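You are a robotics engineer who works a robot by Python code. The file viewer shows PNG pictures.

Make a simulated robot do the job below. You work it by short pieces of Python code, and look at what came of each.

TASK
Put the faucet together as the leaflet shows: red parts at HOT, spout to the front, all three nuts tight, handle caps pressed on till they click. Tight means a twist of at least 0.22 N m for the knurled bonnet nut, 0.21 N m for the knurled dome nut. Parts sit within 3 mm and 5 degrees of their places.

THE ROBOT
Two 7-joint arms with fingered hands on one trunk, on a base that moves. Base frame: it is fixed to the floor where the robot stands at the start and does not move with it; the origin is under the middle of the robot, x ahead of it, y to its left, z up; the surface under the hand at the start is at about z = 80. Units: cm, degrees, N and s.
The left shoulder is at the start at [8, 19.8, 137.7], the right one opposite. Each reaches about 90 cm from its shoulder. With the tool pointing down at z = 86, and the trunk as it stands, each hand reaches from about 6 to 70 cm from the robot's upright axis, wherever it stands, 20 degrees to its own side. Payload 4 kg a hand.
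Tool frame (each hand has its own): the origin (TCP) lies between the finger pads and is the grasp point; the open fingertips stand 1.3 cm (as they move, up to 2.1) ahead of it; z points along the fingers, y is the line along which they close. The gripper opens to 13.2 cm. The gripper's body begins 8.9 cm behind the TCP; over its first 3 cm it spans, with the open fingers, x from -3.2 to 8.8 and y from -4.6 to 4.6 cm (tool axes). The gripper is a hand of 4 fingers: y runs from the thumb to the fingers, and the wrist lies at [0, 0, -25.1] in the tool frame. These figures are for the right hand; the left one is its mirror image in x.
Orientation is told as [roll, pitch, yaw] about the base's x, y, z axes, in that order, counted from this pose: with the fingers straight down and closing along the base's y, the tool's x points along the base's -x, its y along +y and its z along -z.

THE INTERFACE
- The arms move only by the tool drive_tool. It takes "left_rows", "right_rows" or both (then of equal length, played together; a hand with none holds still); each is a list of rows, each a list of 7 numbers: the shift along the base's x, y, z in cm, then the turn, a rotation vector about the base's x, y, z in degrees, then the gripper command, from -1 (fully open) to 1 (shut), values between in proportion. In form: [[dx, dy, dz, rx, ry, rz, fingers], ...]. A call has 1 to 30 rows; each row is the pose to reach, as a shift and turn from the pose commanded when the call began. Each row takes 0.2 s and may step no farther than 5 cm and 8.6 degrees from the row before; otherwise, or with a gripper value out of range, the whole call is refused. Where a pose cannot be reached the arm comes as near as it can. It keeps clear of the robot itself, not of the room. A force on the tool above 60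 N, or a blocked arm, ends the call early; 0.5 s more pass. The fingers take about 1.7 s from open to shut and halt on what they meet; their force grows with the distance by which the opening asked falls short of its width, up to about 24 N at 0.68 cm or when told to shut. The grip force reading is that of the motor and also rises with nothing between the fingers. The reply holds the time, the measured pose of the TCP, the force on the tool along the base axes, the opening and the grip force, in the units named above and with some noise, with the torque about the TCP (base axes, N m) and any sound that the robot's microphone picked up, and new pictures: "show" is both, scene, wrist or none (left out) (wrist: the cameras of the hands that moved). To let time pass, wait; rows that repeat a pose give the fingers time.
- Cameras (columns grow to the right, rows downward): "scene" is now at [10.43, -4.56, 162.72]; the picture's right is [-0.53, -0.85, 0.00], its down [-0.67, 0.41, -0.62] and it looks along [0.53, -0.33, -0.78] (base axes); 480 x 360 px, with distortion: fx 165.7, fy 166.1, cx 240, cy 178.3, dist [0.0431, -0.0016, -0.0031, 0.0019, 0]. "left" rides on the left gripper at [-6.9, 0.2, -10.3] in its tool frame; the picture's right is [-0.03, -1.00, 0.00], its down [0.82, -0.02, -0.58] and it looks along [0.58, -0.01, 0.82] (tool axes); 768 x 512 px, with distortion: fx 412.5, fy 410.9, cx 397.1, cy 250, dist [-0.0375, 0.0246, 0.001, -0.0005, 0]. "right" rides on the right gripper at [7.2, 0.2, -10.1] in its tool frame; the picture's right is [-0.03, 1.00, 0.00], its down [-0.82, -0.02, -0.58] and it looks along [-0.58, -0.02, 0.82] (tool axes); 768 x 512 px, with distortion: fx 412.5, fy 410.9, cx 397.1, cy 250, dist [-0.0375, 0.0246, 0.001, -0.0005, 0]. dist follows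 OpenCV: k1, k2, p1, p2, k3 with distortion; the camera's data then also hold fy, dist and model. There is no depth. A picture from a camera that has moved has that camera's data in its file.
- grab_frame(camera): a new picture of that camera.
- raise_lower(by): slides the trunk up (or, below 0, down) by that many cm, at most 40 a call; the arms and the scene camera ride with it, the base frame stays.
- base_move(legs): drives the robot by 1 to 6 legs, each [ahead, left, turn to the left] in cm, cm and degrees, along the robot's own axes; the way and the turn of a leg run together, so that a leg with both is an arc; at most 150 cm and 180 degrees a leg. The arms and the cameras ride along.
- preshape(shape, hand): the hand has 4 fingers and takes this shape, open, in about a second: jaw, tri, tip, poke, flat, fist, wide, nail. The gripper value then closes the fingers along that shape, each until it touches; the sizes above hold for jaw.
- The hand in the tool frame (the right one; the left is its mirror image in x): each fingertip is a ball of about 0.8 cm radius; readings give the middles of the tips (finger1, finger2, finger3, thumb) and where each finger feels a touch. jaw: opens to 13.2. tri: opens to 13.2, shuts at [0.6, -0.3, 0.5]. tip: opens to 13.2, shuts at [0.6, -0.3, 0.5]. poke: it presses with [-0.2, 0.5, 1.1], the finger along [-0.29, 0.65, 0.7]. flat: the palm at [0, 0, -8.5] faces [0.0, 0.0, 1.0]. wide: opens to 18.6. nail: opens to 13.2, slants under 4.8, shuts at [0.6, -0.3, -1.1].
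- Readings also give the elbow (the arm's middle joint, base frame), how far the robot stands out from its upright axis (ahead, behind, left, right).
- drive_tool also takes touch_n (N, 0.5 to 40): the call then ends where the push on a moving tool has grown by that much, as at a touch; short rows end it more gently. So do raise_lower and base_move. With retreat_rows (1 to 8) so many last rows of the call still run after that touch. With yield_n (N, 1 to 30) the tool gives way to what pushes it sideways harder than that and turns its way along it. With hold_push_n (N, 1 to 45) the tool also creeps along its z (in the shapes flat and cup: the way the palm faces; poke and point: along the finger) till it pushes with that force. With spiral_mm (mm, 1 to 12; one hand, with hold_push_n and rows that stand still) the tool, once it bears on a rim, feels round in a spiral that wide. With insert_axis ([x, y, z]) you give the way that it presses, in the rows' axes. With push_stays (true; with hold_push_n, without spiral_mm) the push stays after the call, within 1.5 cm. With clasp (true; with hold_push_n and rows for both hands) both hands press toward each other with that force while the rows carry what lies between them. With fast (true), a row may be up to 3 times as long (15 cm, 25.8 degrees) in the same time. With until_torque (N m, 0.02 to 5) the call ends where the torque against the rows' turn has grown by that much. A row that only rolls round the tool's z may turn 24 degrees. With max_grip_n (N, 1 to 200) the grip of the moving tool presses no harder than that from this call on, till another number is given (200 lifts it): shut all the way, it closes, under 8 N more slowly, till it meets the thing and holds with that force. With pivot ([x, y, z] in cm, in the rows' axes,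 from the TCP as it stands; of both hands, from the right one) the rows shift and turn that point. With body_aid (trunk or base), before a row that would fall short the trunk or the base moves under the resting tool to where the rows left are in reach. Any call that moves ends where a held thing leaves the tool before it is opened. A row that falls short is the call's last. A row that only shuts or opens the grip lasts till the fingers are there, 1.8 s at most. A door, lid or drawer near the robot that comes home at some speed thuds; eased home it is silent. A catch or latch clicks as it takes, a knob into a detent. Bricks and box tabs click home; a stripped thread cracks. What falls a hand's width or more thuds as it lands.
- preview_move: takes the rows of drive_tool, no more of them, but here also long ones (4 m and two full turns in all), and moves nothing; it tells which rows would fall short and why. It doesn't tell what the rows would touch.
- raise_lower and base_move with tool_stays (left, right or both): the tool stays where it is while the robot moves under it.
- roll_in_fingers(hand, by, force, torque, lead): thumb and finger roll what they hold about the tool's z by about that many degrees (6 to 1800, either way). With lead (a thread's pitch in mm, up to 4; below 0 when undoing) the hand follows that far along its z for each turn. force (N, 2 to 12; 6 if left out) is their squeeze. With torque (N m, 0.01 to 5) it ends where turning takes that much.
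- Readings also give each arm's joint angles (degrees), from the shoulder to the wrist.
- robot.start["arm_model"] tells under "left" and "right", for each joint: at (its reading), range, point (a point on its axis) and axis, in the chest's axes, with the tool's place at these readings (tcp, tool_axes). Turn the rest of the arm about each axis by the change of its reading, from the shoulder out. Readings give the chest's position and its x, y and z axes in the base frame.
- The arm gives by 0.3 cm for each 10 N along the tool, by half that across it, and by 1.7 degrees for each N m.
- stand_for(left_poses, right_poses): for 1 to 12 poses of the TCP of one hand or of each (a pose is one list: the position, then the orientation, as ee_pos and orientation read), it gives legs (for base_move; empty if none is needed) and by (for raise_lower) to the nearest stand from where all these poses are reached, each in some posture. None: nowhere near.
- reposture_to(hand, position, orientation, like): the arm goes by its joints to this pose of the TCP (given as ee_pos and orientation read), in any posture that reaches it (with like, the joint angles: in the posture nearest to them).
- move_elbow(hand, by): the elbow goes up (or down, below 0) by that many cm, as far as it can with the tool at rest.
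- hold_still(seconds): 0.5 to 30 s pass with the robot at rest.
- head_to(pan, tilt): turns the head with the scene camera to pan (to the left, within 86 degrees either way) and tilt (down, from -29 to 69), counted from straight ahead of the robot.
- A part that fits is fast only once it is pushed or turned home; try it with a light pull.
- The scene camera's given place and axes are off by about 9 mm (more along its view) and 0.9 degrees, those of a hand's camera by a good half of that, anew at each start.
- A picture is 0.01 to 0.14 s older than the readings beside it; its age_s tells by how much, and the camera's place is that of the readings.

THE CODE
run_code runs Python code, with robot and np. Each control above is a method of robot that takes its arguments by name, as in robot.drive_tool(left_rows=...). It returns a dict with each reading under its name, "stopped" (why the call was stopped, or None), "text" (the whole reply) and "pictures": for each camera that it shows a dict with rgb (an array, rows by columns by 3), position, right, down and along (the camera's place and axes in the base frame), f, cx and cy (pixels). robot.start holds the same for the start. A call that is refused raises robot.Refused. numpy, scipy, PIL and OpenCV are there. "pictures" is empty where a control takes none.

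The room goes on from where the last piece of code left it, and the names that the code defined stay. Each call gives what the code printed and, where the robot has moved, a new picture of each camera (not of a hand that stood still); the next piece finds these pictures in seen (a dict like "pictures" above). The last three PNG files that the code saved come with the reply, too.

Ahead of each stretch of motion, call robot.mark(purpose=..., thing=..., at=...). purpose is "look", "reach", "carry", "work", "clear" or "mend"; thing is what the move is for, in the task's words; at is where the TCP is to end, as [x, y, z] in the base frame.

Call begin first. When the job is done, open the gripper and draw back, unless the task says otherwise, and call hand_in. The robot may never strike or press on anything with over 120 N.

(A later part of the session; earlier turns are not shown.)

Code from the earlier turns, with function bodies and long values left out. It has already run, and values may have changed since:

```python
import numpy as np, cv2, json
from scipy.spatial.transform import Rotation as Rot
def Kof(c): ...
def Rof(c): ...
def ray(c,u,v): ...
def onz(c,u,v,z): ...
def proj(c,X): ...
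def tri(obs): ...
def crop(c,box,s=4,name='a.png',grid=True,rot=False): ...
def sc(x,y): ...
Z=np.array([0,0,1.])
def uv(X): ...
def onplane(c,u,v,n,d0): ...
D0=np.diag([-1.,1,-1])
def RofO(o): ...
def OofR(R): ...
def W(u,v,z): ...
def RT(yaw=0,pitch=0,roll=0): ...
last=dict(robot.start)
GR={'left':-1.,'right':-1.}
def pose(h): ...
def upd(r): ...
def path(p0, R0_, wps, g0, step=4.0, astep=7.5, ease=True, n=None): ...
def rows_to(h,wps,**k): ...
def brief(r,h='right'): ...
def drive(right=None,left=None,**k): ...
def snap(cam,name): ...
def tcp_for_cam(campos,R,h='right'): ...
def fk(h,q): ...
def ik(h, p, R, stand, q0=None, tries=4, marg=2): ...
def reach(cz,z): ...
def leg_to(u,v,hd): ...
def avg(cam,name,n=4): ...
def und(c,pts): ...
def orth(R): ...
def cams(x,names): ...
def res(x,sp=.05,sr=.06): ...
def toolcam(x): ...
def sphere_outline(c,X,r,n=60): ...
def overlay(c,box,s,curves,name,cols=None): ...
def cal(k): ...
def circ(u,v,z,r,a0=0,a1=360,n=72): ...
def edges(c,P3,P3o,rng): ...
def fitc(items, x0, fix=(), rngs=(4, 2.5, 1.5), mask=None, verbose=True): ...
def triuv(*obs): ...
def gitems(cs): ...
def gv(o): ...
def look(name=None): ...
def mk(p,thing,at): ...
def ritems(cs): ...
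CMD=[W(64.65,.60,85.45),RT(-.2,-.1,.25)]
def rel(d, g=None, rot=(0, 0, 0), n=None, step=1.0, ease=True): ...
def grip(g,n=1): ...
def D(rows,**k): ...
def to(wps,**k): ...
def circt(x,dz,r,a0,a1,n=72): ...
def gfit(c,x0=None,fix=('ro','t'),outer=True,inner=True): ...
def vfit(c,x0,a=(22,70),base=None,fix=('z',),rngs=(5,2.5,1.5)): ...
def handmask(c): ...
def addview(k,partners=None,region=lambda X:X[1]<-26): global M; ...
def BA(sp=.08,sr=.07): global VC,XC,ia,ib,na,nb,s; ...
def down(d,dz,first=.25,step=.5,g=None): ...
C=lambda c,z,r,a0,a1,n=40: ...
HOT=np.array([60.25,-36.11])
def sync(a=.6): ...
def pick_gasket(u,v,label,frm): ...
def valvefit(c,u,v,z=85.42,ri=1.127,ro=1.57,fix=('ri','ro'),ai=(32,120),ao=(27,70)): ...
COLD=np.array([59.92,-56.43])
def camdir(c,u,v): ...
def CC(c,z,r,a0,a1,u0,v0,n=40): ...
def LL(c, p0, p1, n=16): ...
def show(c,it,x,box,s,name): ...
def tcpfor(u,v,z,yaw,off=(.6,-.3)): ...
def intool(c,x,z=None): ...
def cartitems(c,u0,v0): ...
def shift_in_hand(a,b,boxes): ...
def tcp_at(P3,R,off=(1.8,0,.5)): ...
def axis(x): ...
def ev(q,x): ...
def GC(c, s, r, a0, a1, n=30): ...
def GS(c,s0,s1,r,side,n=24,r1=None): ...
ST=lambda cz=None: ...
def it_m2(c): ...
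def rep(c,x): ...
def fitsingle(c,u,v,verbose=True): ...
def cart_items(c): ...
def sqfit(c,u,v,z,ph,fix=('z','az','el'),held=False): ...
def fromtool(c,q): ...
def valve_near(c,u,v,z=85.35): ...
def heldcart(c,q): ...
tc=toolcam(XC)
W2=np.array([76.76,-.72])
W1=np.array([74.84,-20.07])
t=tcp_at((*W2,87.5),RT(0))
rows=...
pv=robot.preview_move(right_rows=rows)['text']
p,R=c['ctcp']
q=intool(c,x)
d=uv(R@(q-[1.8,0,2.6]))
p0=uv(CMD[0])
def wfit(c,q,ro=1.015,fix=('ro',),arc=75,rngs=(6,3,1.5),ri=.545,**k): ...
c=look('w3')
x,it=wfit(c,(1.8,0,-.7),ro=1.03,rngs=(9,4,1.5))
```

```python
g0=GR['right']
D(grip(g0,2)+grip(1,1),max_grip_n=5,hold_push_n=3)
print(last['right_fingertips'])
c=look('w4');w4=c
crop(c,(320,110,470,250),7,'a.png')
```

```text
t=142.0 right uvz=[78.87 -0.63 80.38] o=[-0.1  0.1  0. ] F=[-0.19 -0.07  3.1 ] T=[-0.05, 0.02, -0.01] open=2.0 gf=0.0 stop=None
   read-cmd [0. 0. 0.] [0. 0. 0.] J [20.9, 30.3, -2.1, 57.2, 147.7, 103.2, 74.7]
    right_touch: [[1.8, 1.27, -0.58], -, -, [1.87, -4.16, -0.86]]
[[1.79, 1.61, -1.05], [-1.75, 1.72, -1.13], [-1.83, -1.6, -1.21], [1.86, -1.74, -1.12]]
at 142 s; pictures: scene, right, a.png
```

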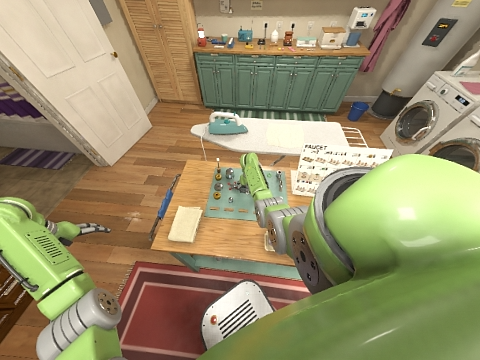

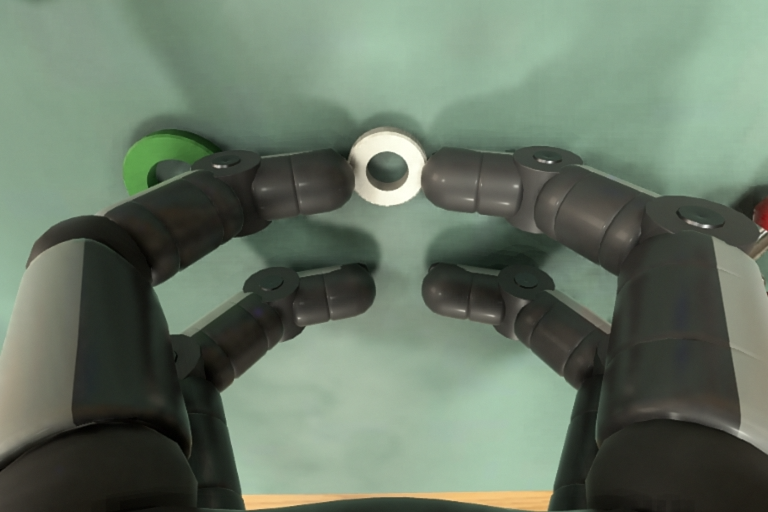

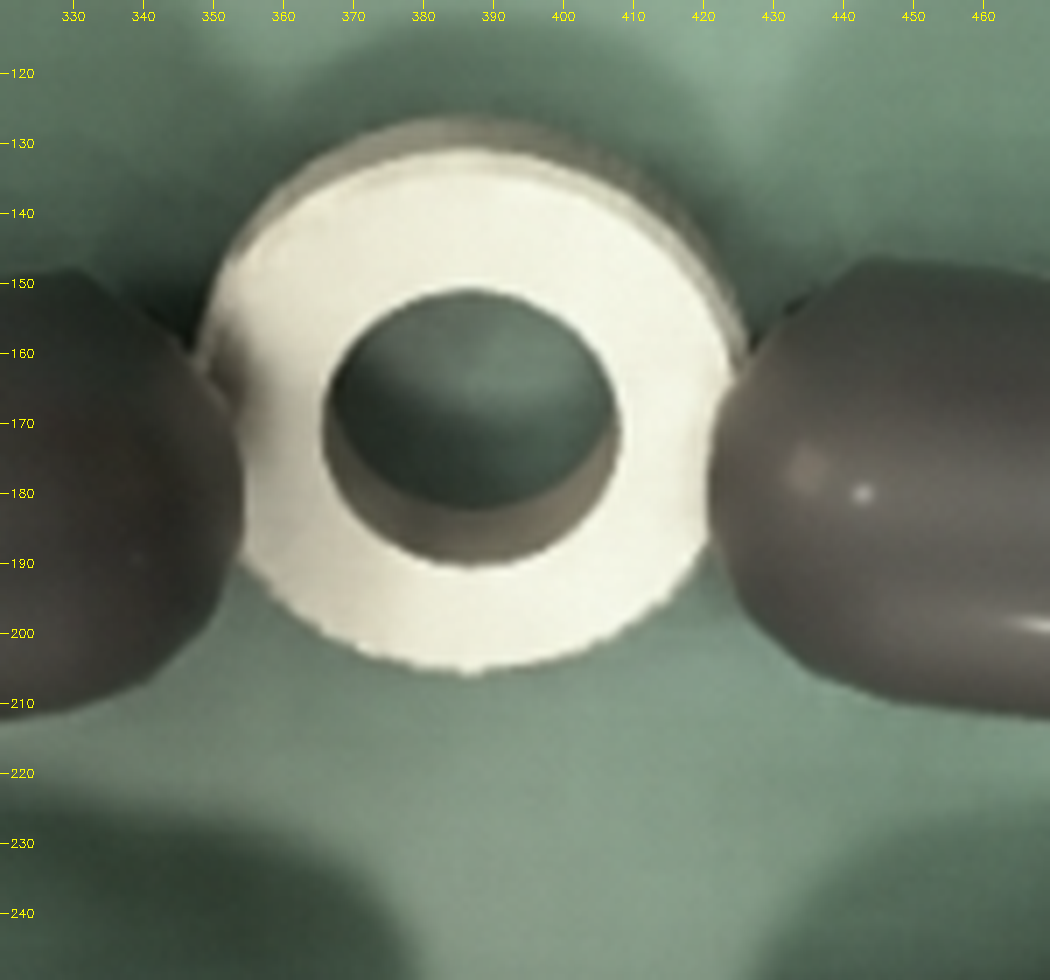

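```python
D(grip(1,4),max_grip_n=5,hold_push_n=3)
print(last['right_fingertips'])
c=look('w5');w5=c
x,it=wfit(c,(1.9,-.1,-.8),ro=1.03,arc=45,rngs=(7,4,1.5));show(c,it,x,(320,110,470,250),7,'a.png')
```

```text
t=143.5 right uvz=[78.85 -0.66 80.38] o=[0.1 0.1 0. ] F=[ 0.38 -1.35  3.5 ] T=[0.01, 0.06, 0.01] open=0.75 gf=5.2 stop=None
   read-cmd [0. 0. 0.] [0. 0. 0.] J [21.0, 30.2, -2.0, 57.4, 147.9, 103.2, 74.6]
    right_touch: [[1.67, 0.88, -0.64], -, -, [1.91, -1.03, -0.69]]
[[1.8, 1.39, -1.06], [-1.79, 0.75, -1.19], [-1.85, -0.5, -1.14], [1.78, -1.68, -1.12]]
{'u': 76.996, 'v': -0.837, 'z': 81.263, 'ro': 1.03, 'ri': 0.562} n 80 med 0.01
in tool [ 1.82 -0.13 -0.62]
at 143 s; pictures: scene, right, a.png
```

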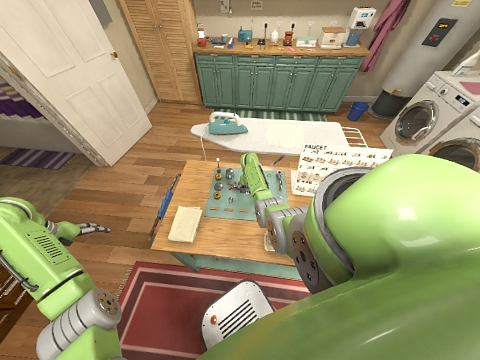

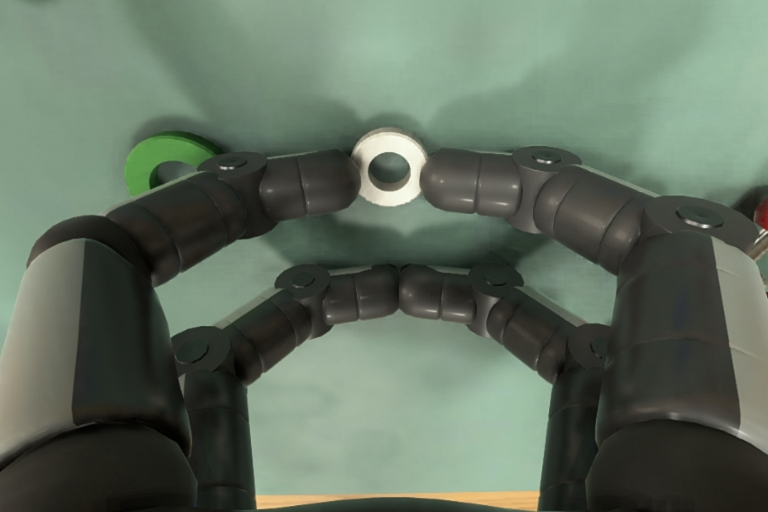

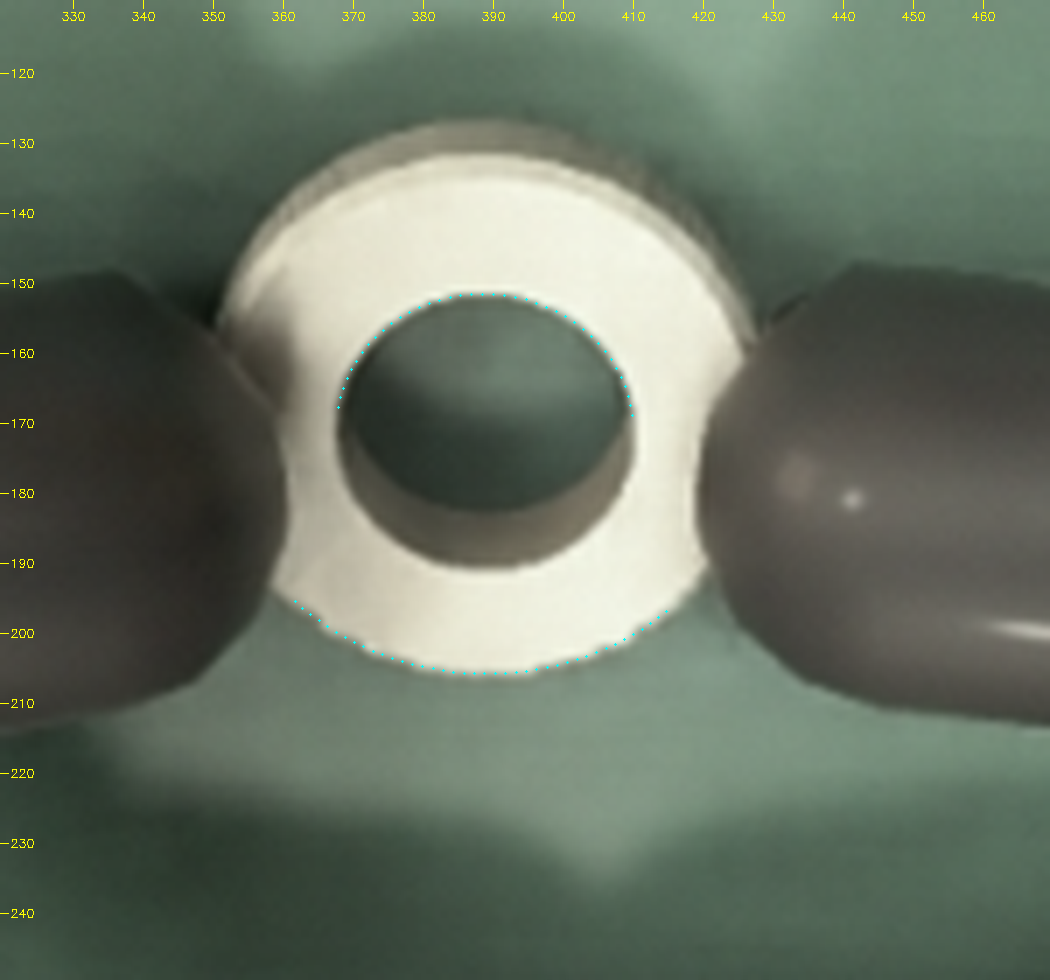

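```python
mk('carry','white washer to the HOT stem',W(HOT[0]+1.8,HOT[1],86))
D([[0,0,.8*i,0,0,0,1.] for i in (1,2,3)])
print(last['right_fingertips'])
c=look('w6');w6=c;print(shift_in_hand(w5,c,[(365,145,413,195)]))
x,it=wfit(c,(1.85,-.1,-.7),ro=1.03,arc=45,rngs=(7,4,1.5));show(c,it,x,(320,110,470,250),7,'a.png')
```

```text
t=144.7 right uvz=[78.76 -0.79 82.68] o=[0.1 0.1 0. ] F=[-0.39  0.5   0.6 ] T=[0.01, 0.01, 0.0] open=0.62 gf=5.0 stop=None
   read-cmd [-0.09 -0.13 -0.1 ] [0. 0. 0.] J [21.0, 27.8, 0.8, 61.6, 144.7, 109.7, 71.5]
    right_touch: [[1.96, 0.93, -0.48], -, -, [1.84, -1.09, -0.45]]
[[1.8, 1.39, -1.06], [-1.81, 0.69, -1.16], [-1.85, -0.5, -1.14], [1.81, -1.5, -1.18]]
[(0.5, -3.75, 0.77)]
{'u': 77.018, 'v': -0.828, 'z': 83.129, 'ro': 1.03, 'ri': 0.554} n 80 med 0.04
in tool [ 1.82 -0.11 -0.36]
at 145 s; pictures: scene, right, a.png
```

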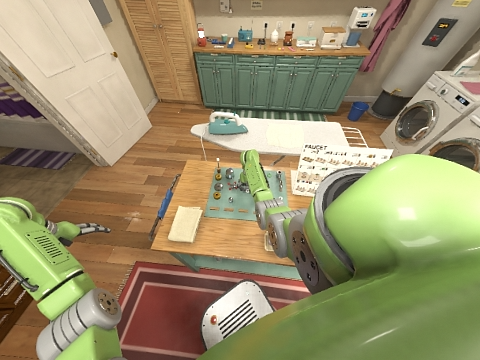

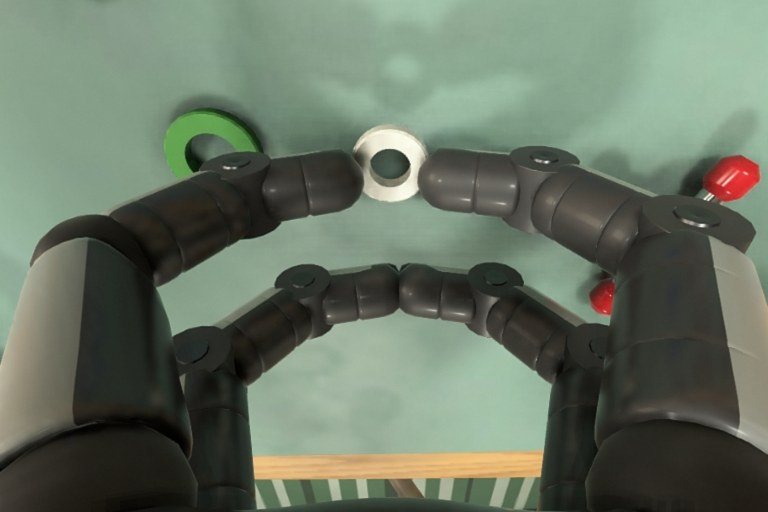

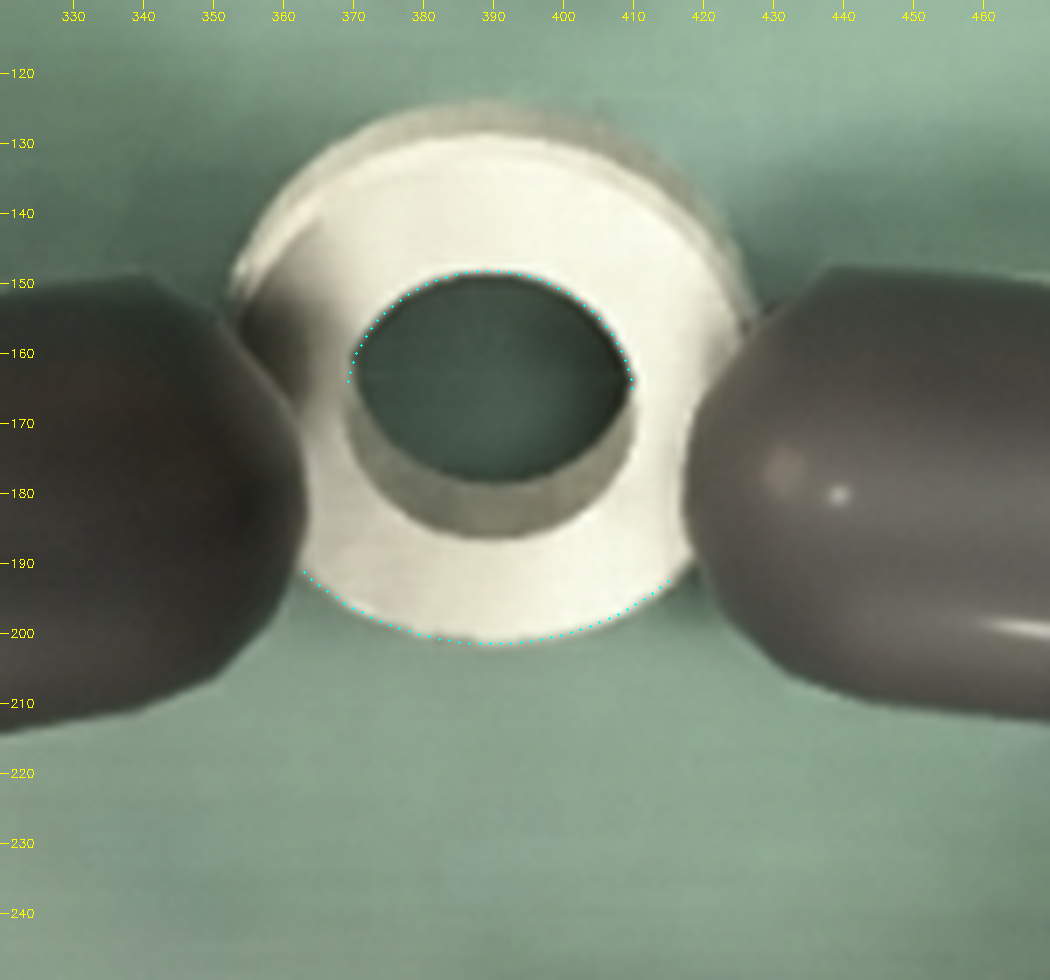

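```python
r=upd(robot.hold_still(seconds=1.5));print(r['right_fingertips'],r.get('right_touch'),r['stopped'])
c=look('w7');w7=c;print(shift_in_hand(w6,c,[(365,142,413,192)]))
x,it=wfit(c,(1.85,-.1,-.4),ro=1.03,arc=45,rngs=(7,4,1.5));show(c,it,x,(320,110,470,250),7,'a.png')
```

```text
[[1.8, 1.39, -1.06], [-1.81, 0.69, -1.16], [-1.85, -0.5, -1.14], [1.81, -1.5, -1.18]] [[1.91, 0.92, -0.37], None, None, [1.86, -1.13, -0.39]] None
[(0.0, 0.0, 0.98)]
{'u': 76.994, 'v': -0.805, 'z': 83.182, 'ro': 1.03, 'ri': 0.551} n 80 med 0.06
in tool [ 1.82 -0.11 -0.36]
at 146 s; pictures: scene, a.png
```

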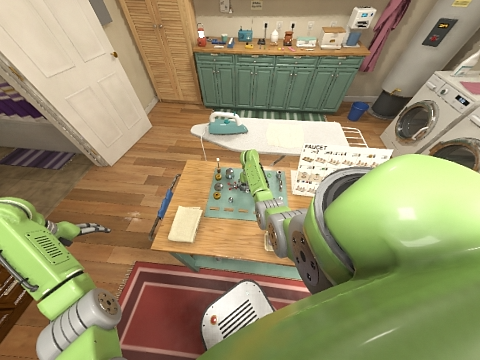

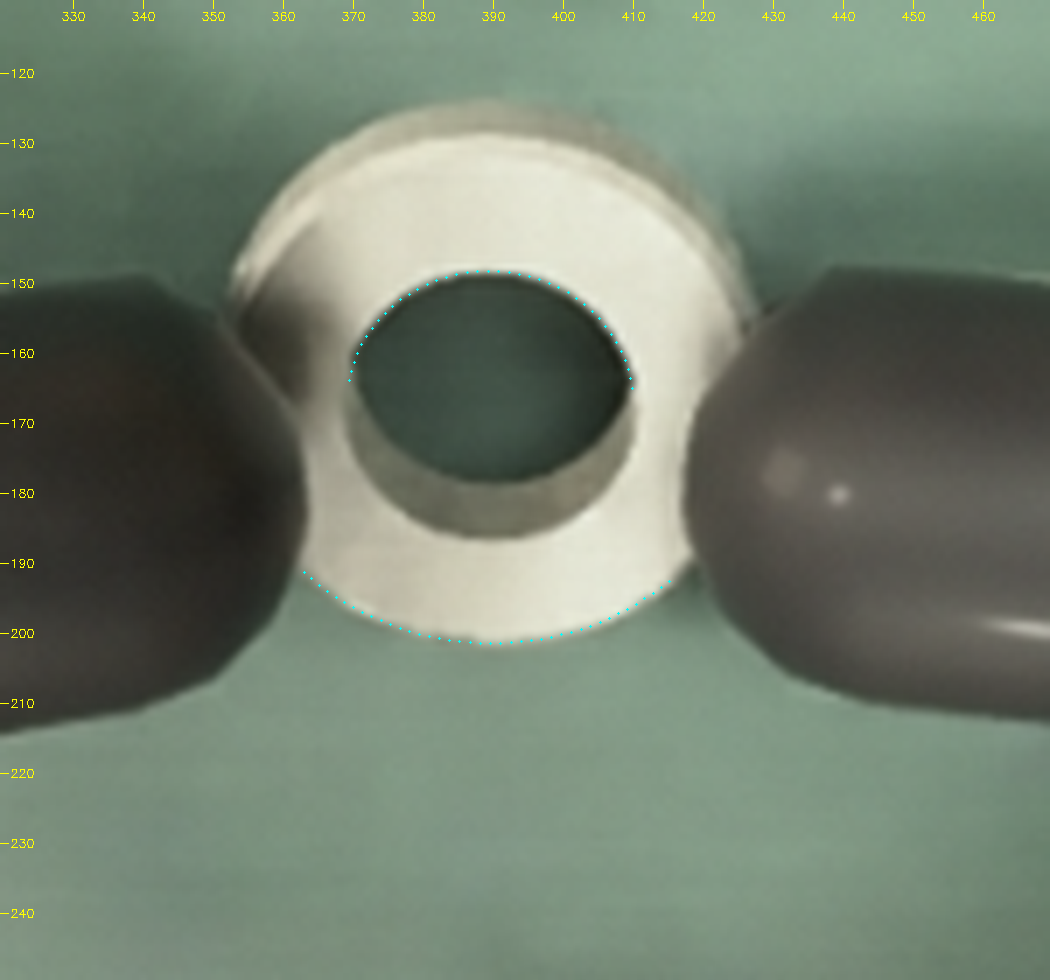

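```python
sync(.7)
p=uv(CMD[0]);t=np.array([COLD[0]+1.82,COLD[1]+.11,91.1])
mk('carry','white washer to the COLD stem',W(t[0],t[1],86.2))
rows=to([(p+[0,0,2.5],None),(p+[-3,-6,9.5],RT(0)),((63,-40,92.6),RT(0)),(t+[0,2,1.2],RT(0)),(t,RT(0))],step=3.6)
D(rows)
c=look('w8');w8=c;print(shift_in_hand(w7,c,[(365,142,413,192)]))
crop(c,(320,50,470,230),6,'a.png')
```

```text
t=150.5 right uvz=[ 61.85 -56.3   91.25] o=[0.2 0.2 0. ] F=[-0.11 -0.89  0.4 ] T=[0.04, 0.02, -0.01] open=0.6 gf=5.2 stop=None
   read-cmd [0.11 0.02 0.15] [0.2 0.2 0. ] J [91.3, 23.5, 18.1, 60.1, 134.7, 127.4, -8.8]
    right_touch: [[1.91, 0.9, -0.43], -, -, [1.87, -1.06, -0.33]]
[(-0.75, 0.0, 0.56)]
at 151 s; pictures: scene, right, a.png
```

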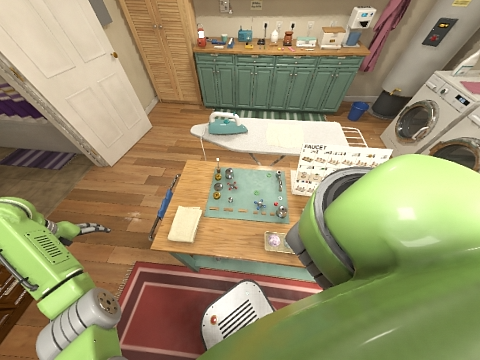

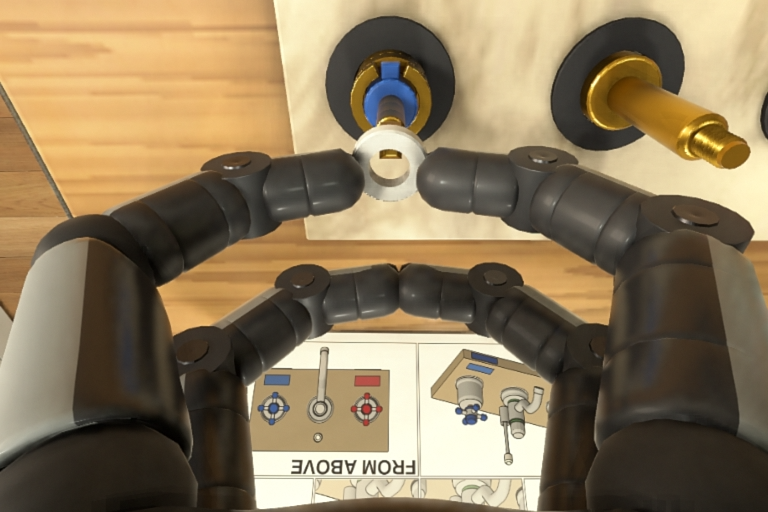

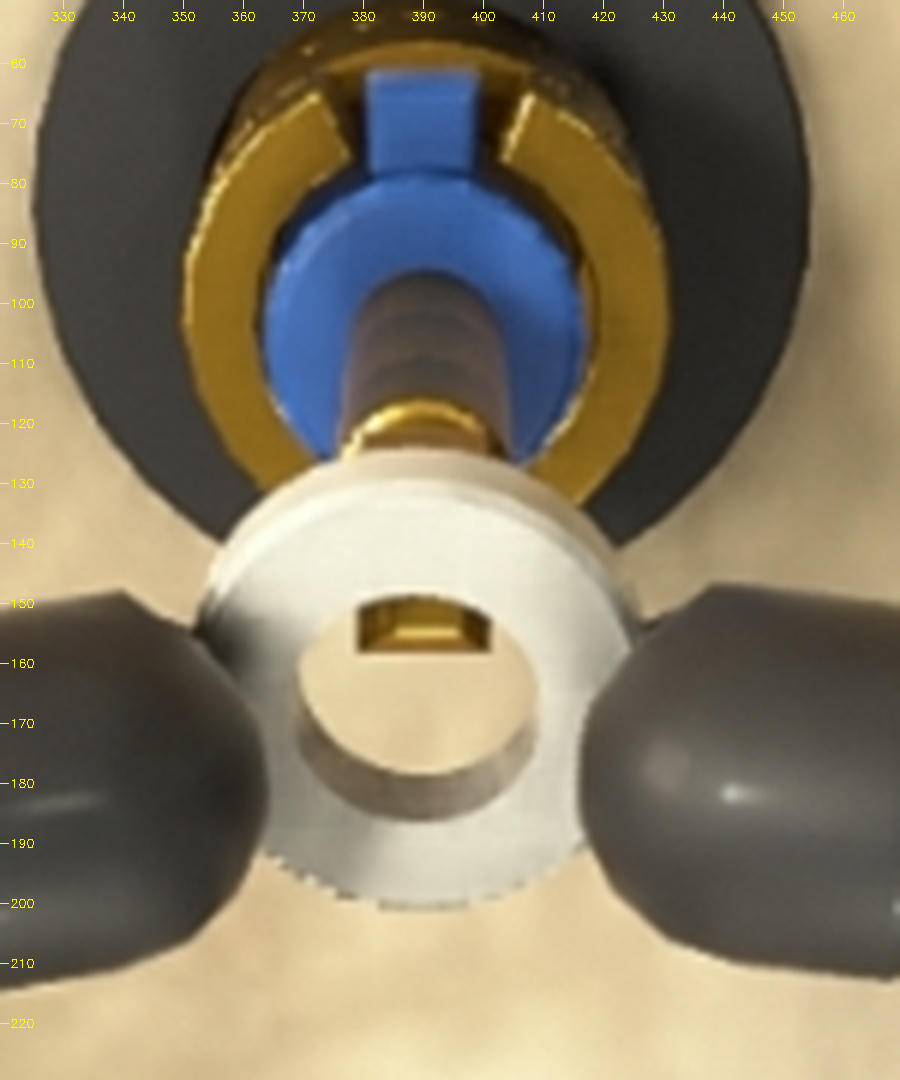

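```python
def stemfit(c,u,v,z=85.85,fix=('az','el','rb'),arc=(35,125),sh=True):
    it=[GC(c,-.06,'rb',arc[0],arc[1]),GC(c,-.06,'rb',-arc[1],-arc[0]),GC(c,0,'rs',-55,55)]+([GC(c,'hq','rs',-45,45)] if sh else [])
    return fitc(it,dict(u=u,v=v,z=z,az=0,el=90,rb=1.022,rs=.48,hq=2.8),fix=fix+(() if sh else ('hq',)),rngs=(5,3,1.5)),it
b6=cal('b6');e=uv(onz(b6,389.5,112,85.85));y6,_=stemfit(b6,e[0],e[1])
ig=lambda c,u0,v0:[CC(c,'z',2.89,60,100,u0,v0),CC(c,'z',2.89,-100,-60,u0,v0),CC(c,'z-.26',2.89,115,245,u0,v0)]
g6=fitc(ig(b6,*e[:2]),dict(u=e[0],v=e[1],z=82.72),rngs=(6,3,1.5));print('b6 dz',y6['z']-g6['z'],y6['u']-g6['u'],y6['v']-g6['v'])
print('far edge',uv(onz(b6,389.3,172,y6['z']+4.0))-[y6['u'],y6['v'],0])
x,it=wfit(c,(1.82,-.12,-.38),ro=1.03,arc=45,rngs=(4,3,1.5))
e=uv(onz(c,390,104,85.85));y,iy=stemfit(c,e[0],e[1],arc=(35,110))
g=fitc(ig(c,*e[:2]),dict(u=e[0],v=e[1],z=82.72),rngs=(6,3,1.5));print('dz',y['z']-g['z'],y['u']-g['u'],y['v']-g['v'])
fe=uv(onz(c,390,158,y['z']+4.0));print('far edge',fe-[y['u'],y['v'],0])
print('stem - washer',y['u']-x['u'],y['v']-x['v'],y['z']+4.25-(x['z']-.43),fe[1]-x['v'])
overlay(c,(320,50,470,230),6,[proj(c,f(x)) for _,f in it]+[proj(c,f(y)) for _,f in iy],'a.png')
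```

```text
{'u': 60.079, 'v': -56.426, 'z': 85.937, 'az': 0, 'el': 90, 'rb': 1.022, 'rs': 0.483, 'hq': 2.74} n 119 med 0.07
{'u': 60.158, 'v': -56.449, 'z': 82.763} n 120 med 0.03
b6 dz 3.173740890707492 -0.07851903595973653 0.023614878692548302
far edge [ 0.42 -0.   89.94]
{'u': 60.148, 'v': -56.386, 'z': 91.475, 'ro': 1.03, 'ri': 0.567} n 78 med 0.14
in tool [ 1.73 -0.13 -0.2 ]
{'u': 60.006, 'v': -56.367, 'z': 86.136, 'az': 0, 'el': 90, 'rb': 1.022, 'rs': 0.489, 'hq': 2.722} n 120 med 0.03
{'u': 60.108, 'v': -56.399, 'z': 82.834} n 120 med 0.03
dz 3.30173520486251 -0.10254282044345331 0.03141404852708263
far edge [ 0.39 -0.   90.14]
stem - washer -0.14206575045341197 0.01806755584272679 -0.6590824807762203 0.014803576761458714
at 151 s; pictures: a.png
```

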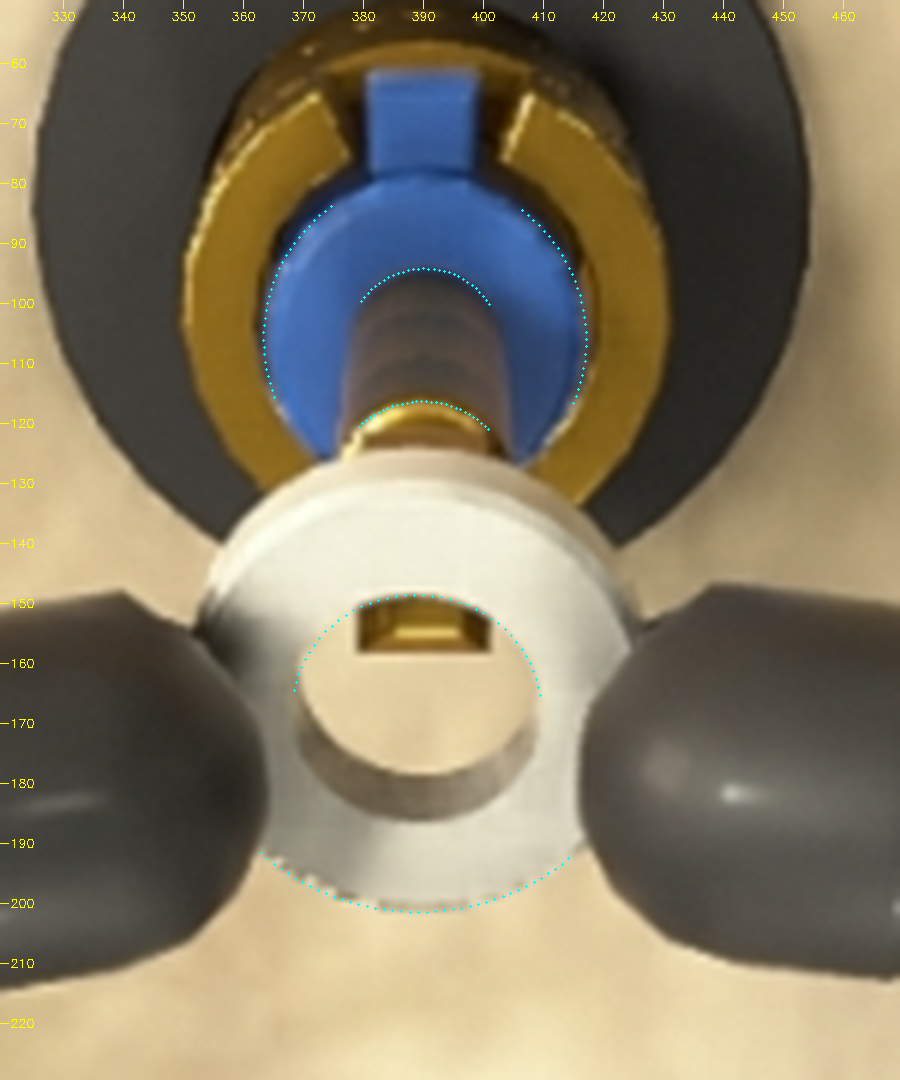

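```python
z0=uv(pose('right')[0])[2]
D(down((-.02,.02),5.3,first=.3,step=.45),touch_n=2)
sank=z0-uv(pose('right')[0])[2];print('sank',sank,last['right_fingertips'])
c=look('w9');crop(c,(320,90,470,290),5,'a.png')
```

```text
t=153.4 right uvz=[ 61.73 -56.25  85.81] o=[0.1 0.1 0. ] F=[ 0.86 -0.33  0.1 ] T=[0.0, 0.02, 0.02] open=0.58 gf=2.6 stop=None
   read-cmd [0.01 0.05 0.01] [0.1 0.1 0. ] J [91.3, 26.2, 10.8, 56.0, 142.5, 114.0, -1.0]
    right_touch: [[1.86, 0.91, -0.4], -, -, [1.91, -1.17, -0.41]]
sank 5.439999999999998 [[1.8, 1.39, -1.06], [-1.81, 0.69, -1.16], [-1.85, -0.5, -1.14], [1.81, -1.5, -1.18]]
at 153 s; pictures: scene, right, a.png
```

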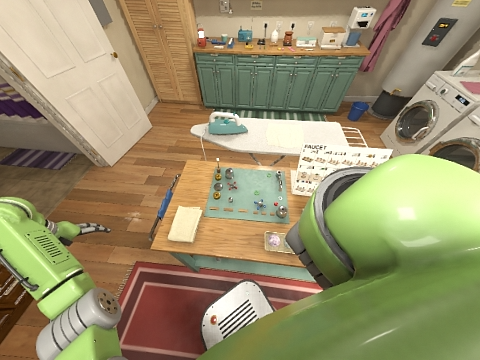

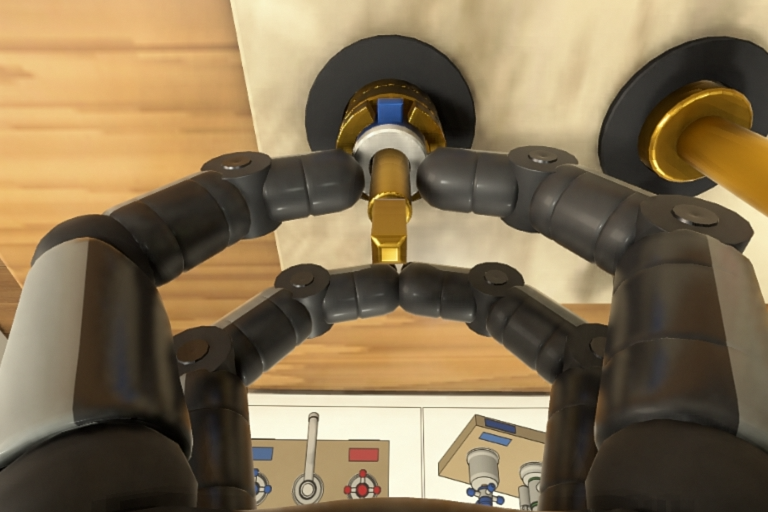

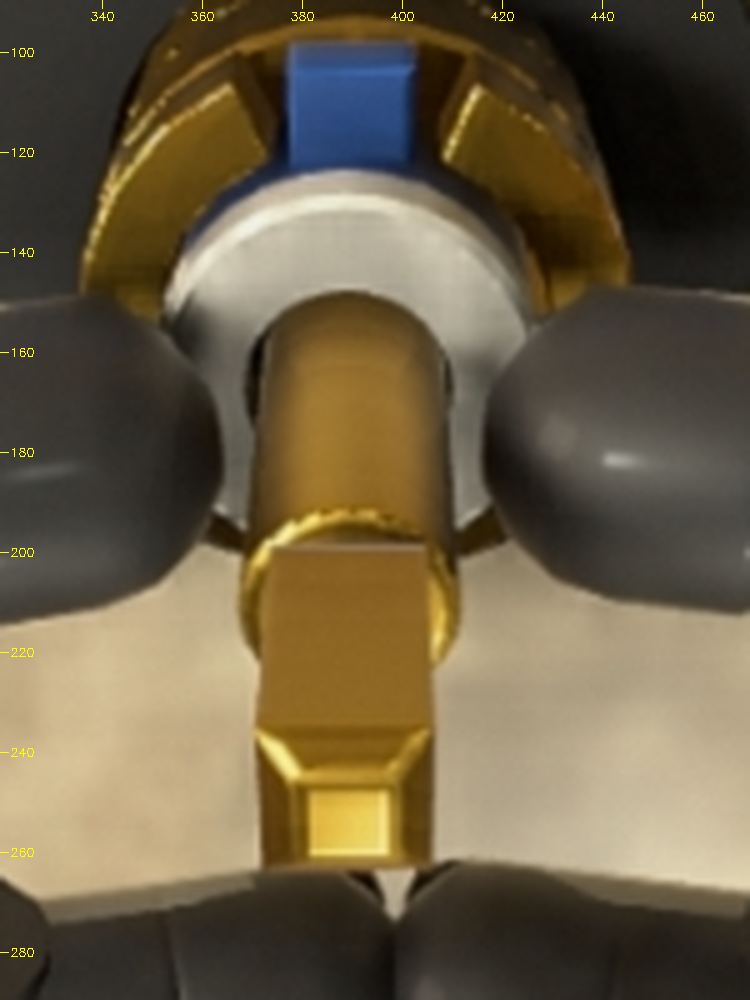

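```python
mk('clear','white washer at COLD',pose('right')[0]+6.5*Z)
D(grip(gv(2.9)))
D(rel((0,0,6.6),step=2.5))
c=look('w10');crop(c,(320,20,470,200),6,'a.png')
for nm,ps in dict(n3=[(578,160),(736,224)],n1=[(540,156),(695,215)]).items():
    print(nm,[onplane(tc,*p,np.array([1.,0,0]),2.7) for p in ps])
print('far caps',[onplane(tc,*p,np.array([1.,0,0]),-.9) for p in [(548,285),(494,277),(302,280),(193,351)]])
def seg(a,b,r0,r1,n=7): return [(np.array(a,float)+(np.array(b,float)-a)*t,r0+(r1-r0)*t) for t in np.linspace(0,1,n)]
def hand_spheres(on,of,nail=True):
    out=[]
    for xx,o in ((1.8,on),(-1.8,of)):
        y0=o/2+.8
        for sg in (1,-1):
            if nail: P_=[(xx,sg*y0,-1.13),(xx,sg*(y0+1.85),-1.7),(xx,sg*(3.6+y0*.95),-4.7),(xx,sg*3.2,-10)]
            else: P_=[(xx,sg*y0,.5),(xx,sg*(1.35+y0*.92),-1.4),(xx,sg*(3.3+y0*.55),-4.5),(xx,sg*3.2,-10)]
            th=.2 if (xx>0 and sg<0) else 0
            out+=seg(P_[0],P_[1],.82,1.0)+seg(P_[1],P_[2],1.0,1.25+th)+seg(P_[2],P_[3],1.25+th,1.4+th)
    return np.array([o[0] for o in out]),np.array([o[1] for o in out])
def d_cyl(P_,u,v,r,z1):
    dr=np.hypot(P_[:,0]-u,P_[:,1]-v)-r;dz=P_[:,2]-z1
    return np.where((dr>0)&(dz>0),np.hypot(dr,dz),np.maximum(dr,dz))
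sp=np.array([p for a_,b_ in zip([(79.1,-19.7,82.9),(79.8,-19.7,83.9),(81.2,-19.7,85.3),(84.6,-19.7,85.2)],[(79.8,-19.7,83.9),(81.2,-19.7,85.3),(84.6,-19.7,85.2),(87.3,-19.7,82.7)]) for p,_ in seg(a_,b_,0,0)])
def clear1(f,xo,on,of,lift=(0,1,2,4)):
    S,r=hand_spheres(on,of);Rl_=Rot.from_euler('z',f,degrees=True).as_matrix()@D0;res={}
    for dz in lift:
        P_=(S-[xo,0,0])@Rl_.T+[W1[0],W1[1],80.55+dz]
        dd=dict(bell=(d_cyl(P_,65.44,-20.13,2.95,85.6)-r).min(),cap=(d_cyl(P_,71,-17.46,1.1,81.85)-r).min(),spout=(np.linalg.norm(P_[:,None]-sp,axis=2).min(1)-.97-r).min())
        for k in dd: res[k]=round(min(res.get(k,9),dd[k]),2)
    return res
for f in range(-180,180,10):
    a_=clear1(f,1.8,2.9,2.9);b_=clear1(f,1.8,1.5,0)
    m=min(min(a_.values()),min(b_.values()))
    if m>-.7: print(f,m,a_,b_)
```

```text
t=154.8 right uvz=[ 61.73 -56.22  85.78] o=[0.1 0.1 0. ] F=[-0.59  1.06  0.5 ] T=[0.01, 0.0, 0.0] open=2.8 gf=0.0 stop=None
   read-cmd [ 0.01  0.08 -0.02] [0.1 0.1 0. ] J [91.3, 26.2, 10.8, 56.0, 142.5, 113.9, -1.0]
t=156.1 right uvz=[ 61.72 -56.28  92.52] o=[0. 0. 0.] F=[ 0.11 -0.6   0.5 ] T=[0.04, 0.03, 0.01] open=2.78 gf=0.1 stop=None
   read-cmd [0.   0.02 0.12] [0. 0. 0.] J [91.3, 22.6, 20.1, 60.9, 132.9, 130.2, -10.5]
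n3 [array([ 2.7 ,  4.17, -2.04]), array([ 2.7 ,  5.86, -4.83])]
n1 [array([ 2.7 ,  3.38, -1.79]), array([ 2.7 ,  5.34, -4.51])]
far caps [array([-0.9 ,  4.17, -2.13]), array([-0.9 ,  2.77, -1.75]), array([-0.9 , -2.61, -1.77]), array([-0.9 , -4.67, -4.32])]
-150 -0.37 {'bell': np.float64(0.48), 'cap': np.float64(-0.37), 'spout': np.float64(2.12)} {'bell': np.float64(0.38), 'cap': np.float64(0.14), 'spout': np.float64(2.04)}
-140 -0.55 {'bell': np.float64(-0.55), 'cap': np.float64(-0.55), 'spout': np.float64(1.68)} {'bell': np.float64(-0.21), 'cap': np.float64(-0.32), 'spout': np.float64(1.61)}
at 156 s; pictures: scene, right, a.png
```

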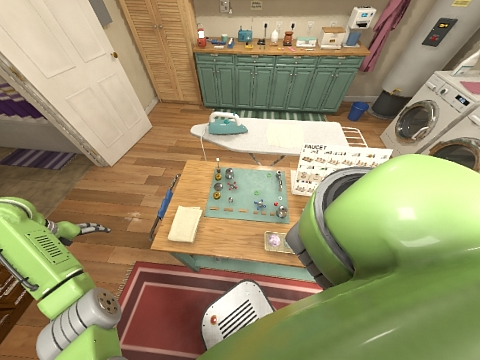

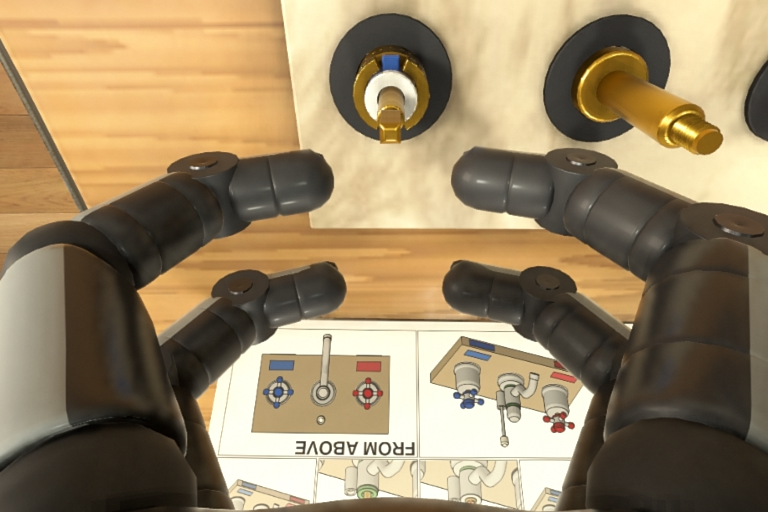

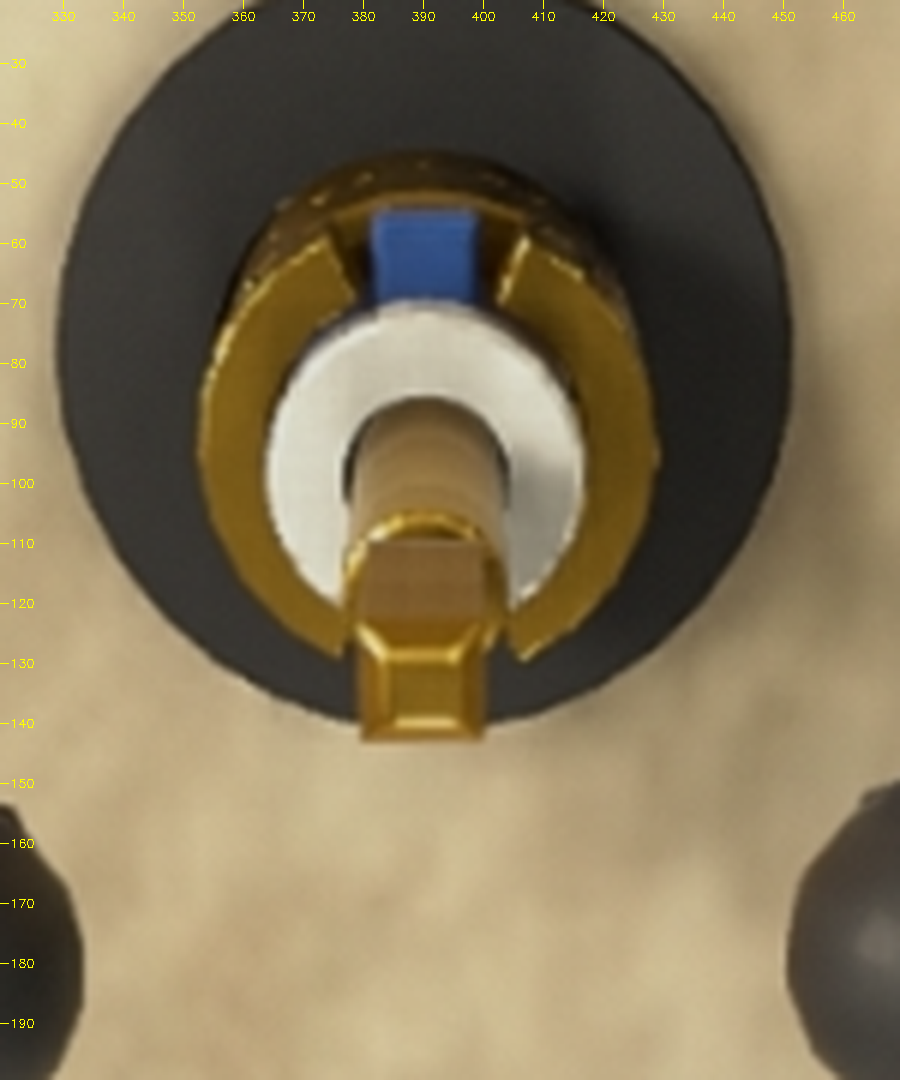

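```python
rc1,rc2,rc3,r1c,m1,m3,R0c=[cal(k) for k in ('rc1','rc2','rc3','r1','m1','m3','R0')]
cu,cv=70.95,-17.45
it=[i for c_ in (rc1,rc2,rc3,r1c) for i in (CC(c_,80.88,'r',120,240,cu,cv),CC(c_,'zt','r',-60,60,cu,cv))]
xcap=fitc(it,dict(u=cu,v=cv,zt=81.6,r=1.08),rngs=(5,3,1.5))
show(rc3,it,xcap,(60,110,170,210),8,'a.png')
triuv(('rc2',160.3,153.5),('r1',290.5,170.3),('rc3',113,167))
bu,bv=65.44,-20.13
it=[i for c_ in (m1,m3,R0c) for i in (GS(c_,1.5,3.6,'r',1),GS(c_,1.5,3.6,'r',-1),GC(c_,0.05,'r0',-60,60))]
xbell=fitc(it,dict(u=bu,v=bv,z=80.88,az=0,el=90,r=2.6,r0=2.8),fix=('z','az','el'),rngs=(6,3,1.5))
show(m3,it,xbell,(300,260,470,440),5,'b.png')
xw1=fitc([i for c_ in (rc2,r1c,R0c) for i in (CC(c_,'z','ro',-75,75,*W1),CC(c_,'z','ri',100,260,*W1))],dict(u=W1[0],v=W1[1],z=81.32,ro=1.03,ri=.55),fix=('z',))
```

```text
{'u': 70.703, 'v': -17.44, 'zt': 82.075, 'r': 0.941} n 263 med 0.25
[ 71.04 -17.5   81.61] [array([ 0.6, -0.5]), array([-0.2, -0.1]), array([-0.4,  0.8])]
{'u': 65.45, 'v': -20.164, 'z': 80.88, 'az': 0, 'el': 90, 'r': 2.551, 'r0': 2.73} n 164 med 0.25
{'u': 74.943, 'v': -20.045, 'z': 81.32, 'ro': 0.99, 'ri': 0.553} n 240 med 0.23
at 156 s; pictures: a.png, b.png
```

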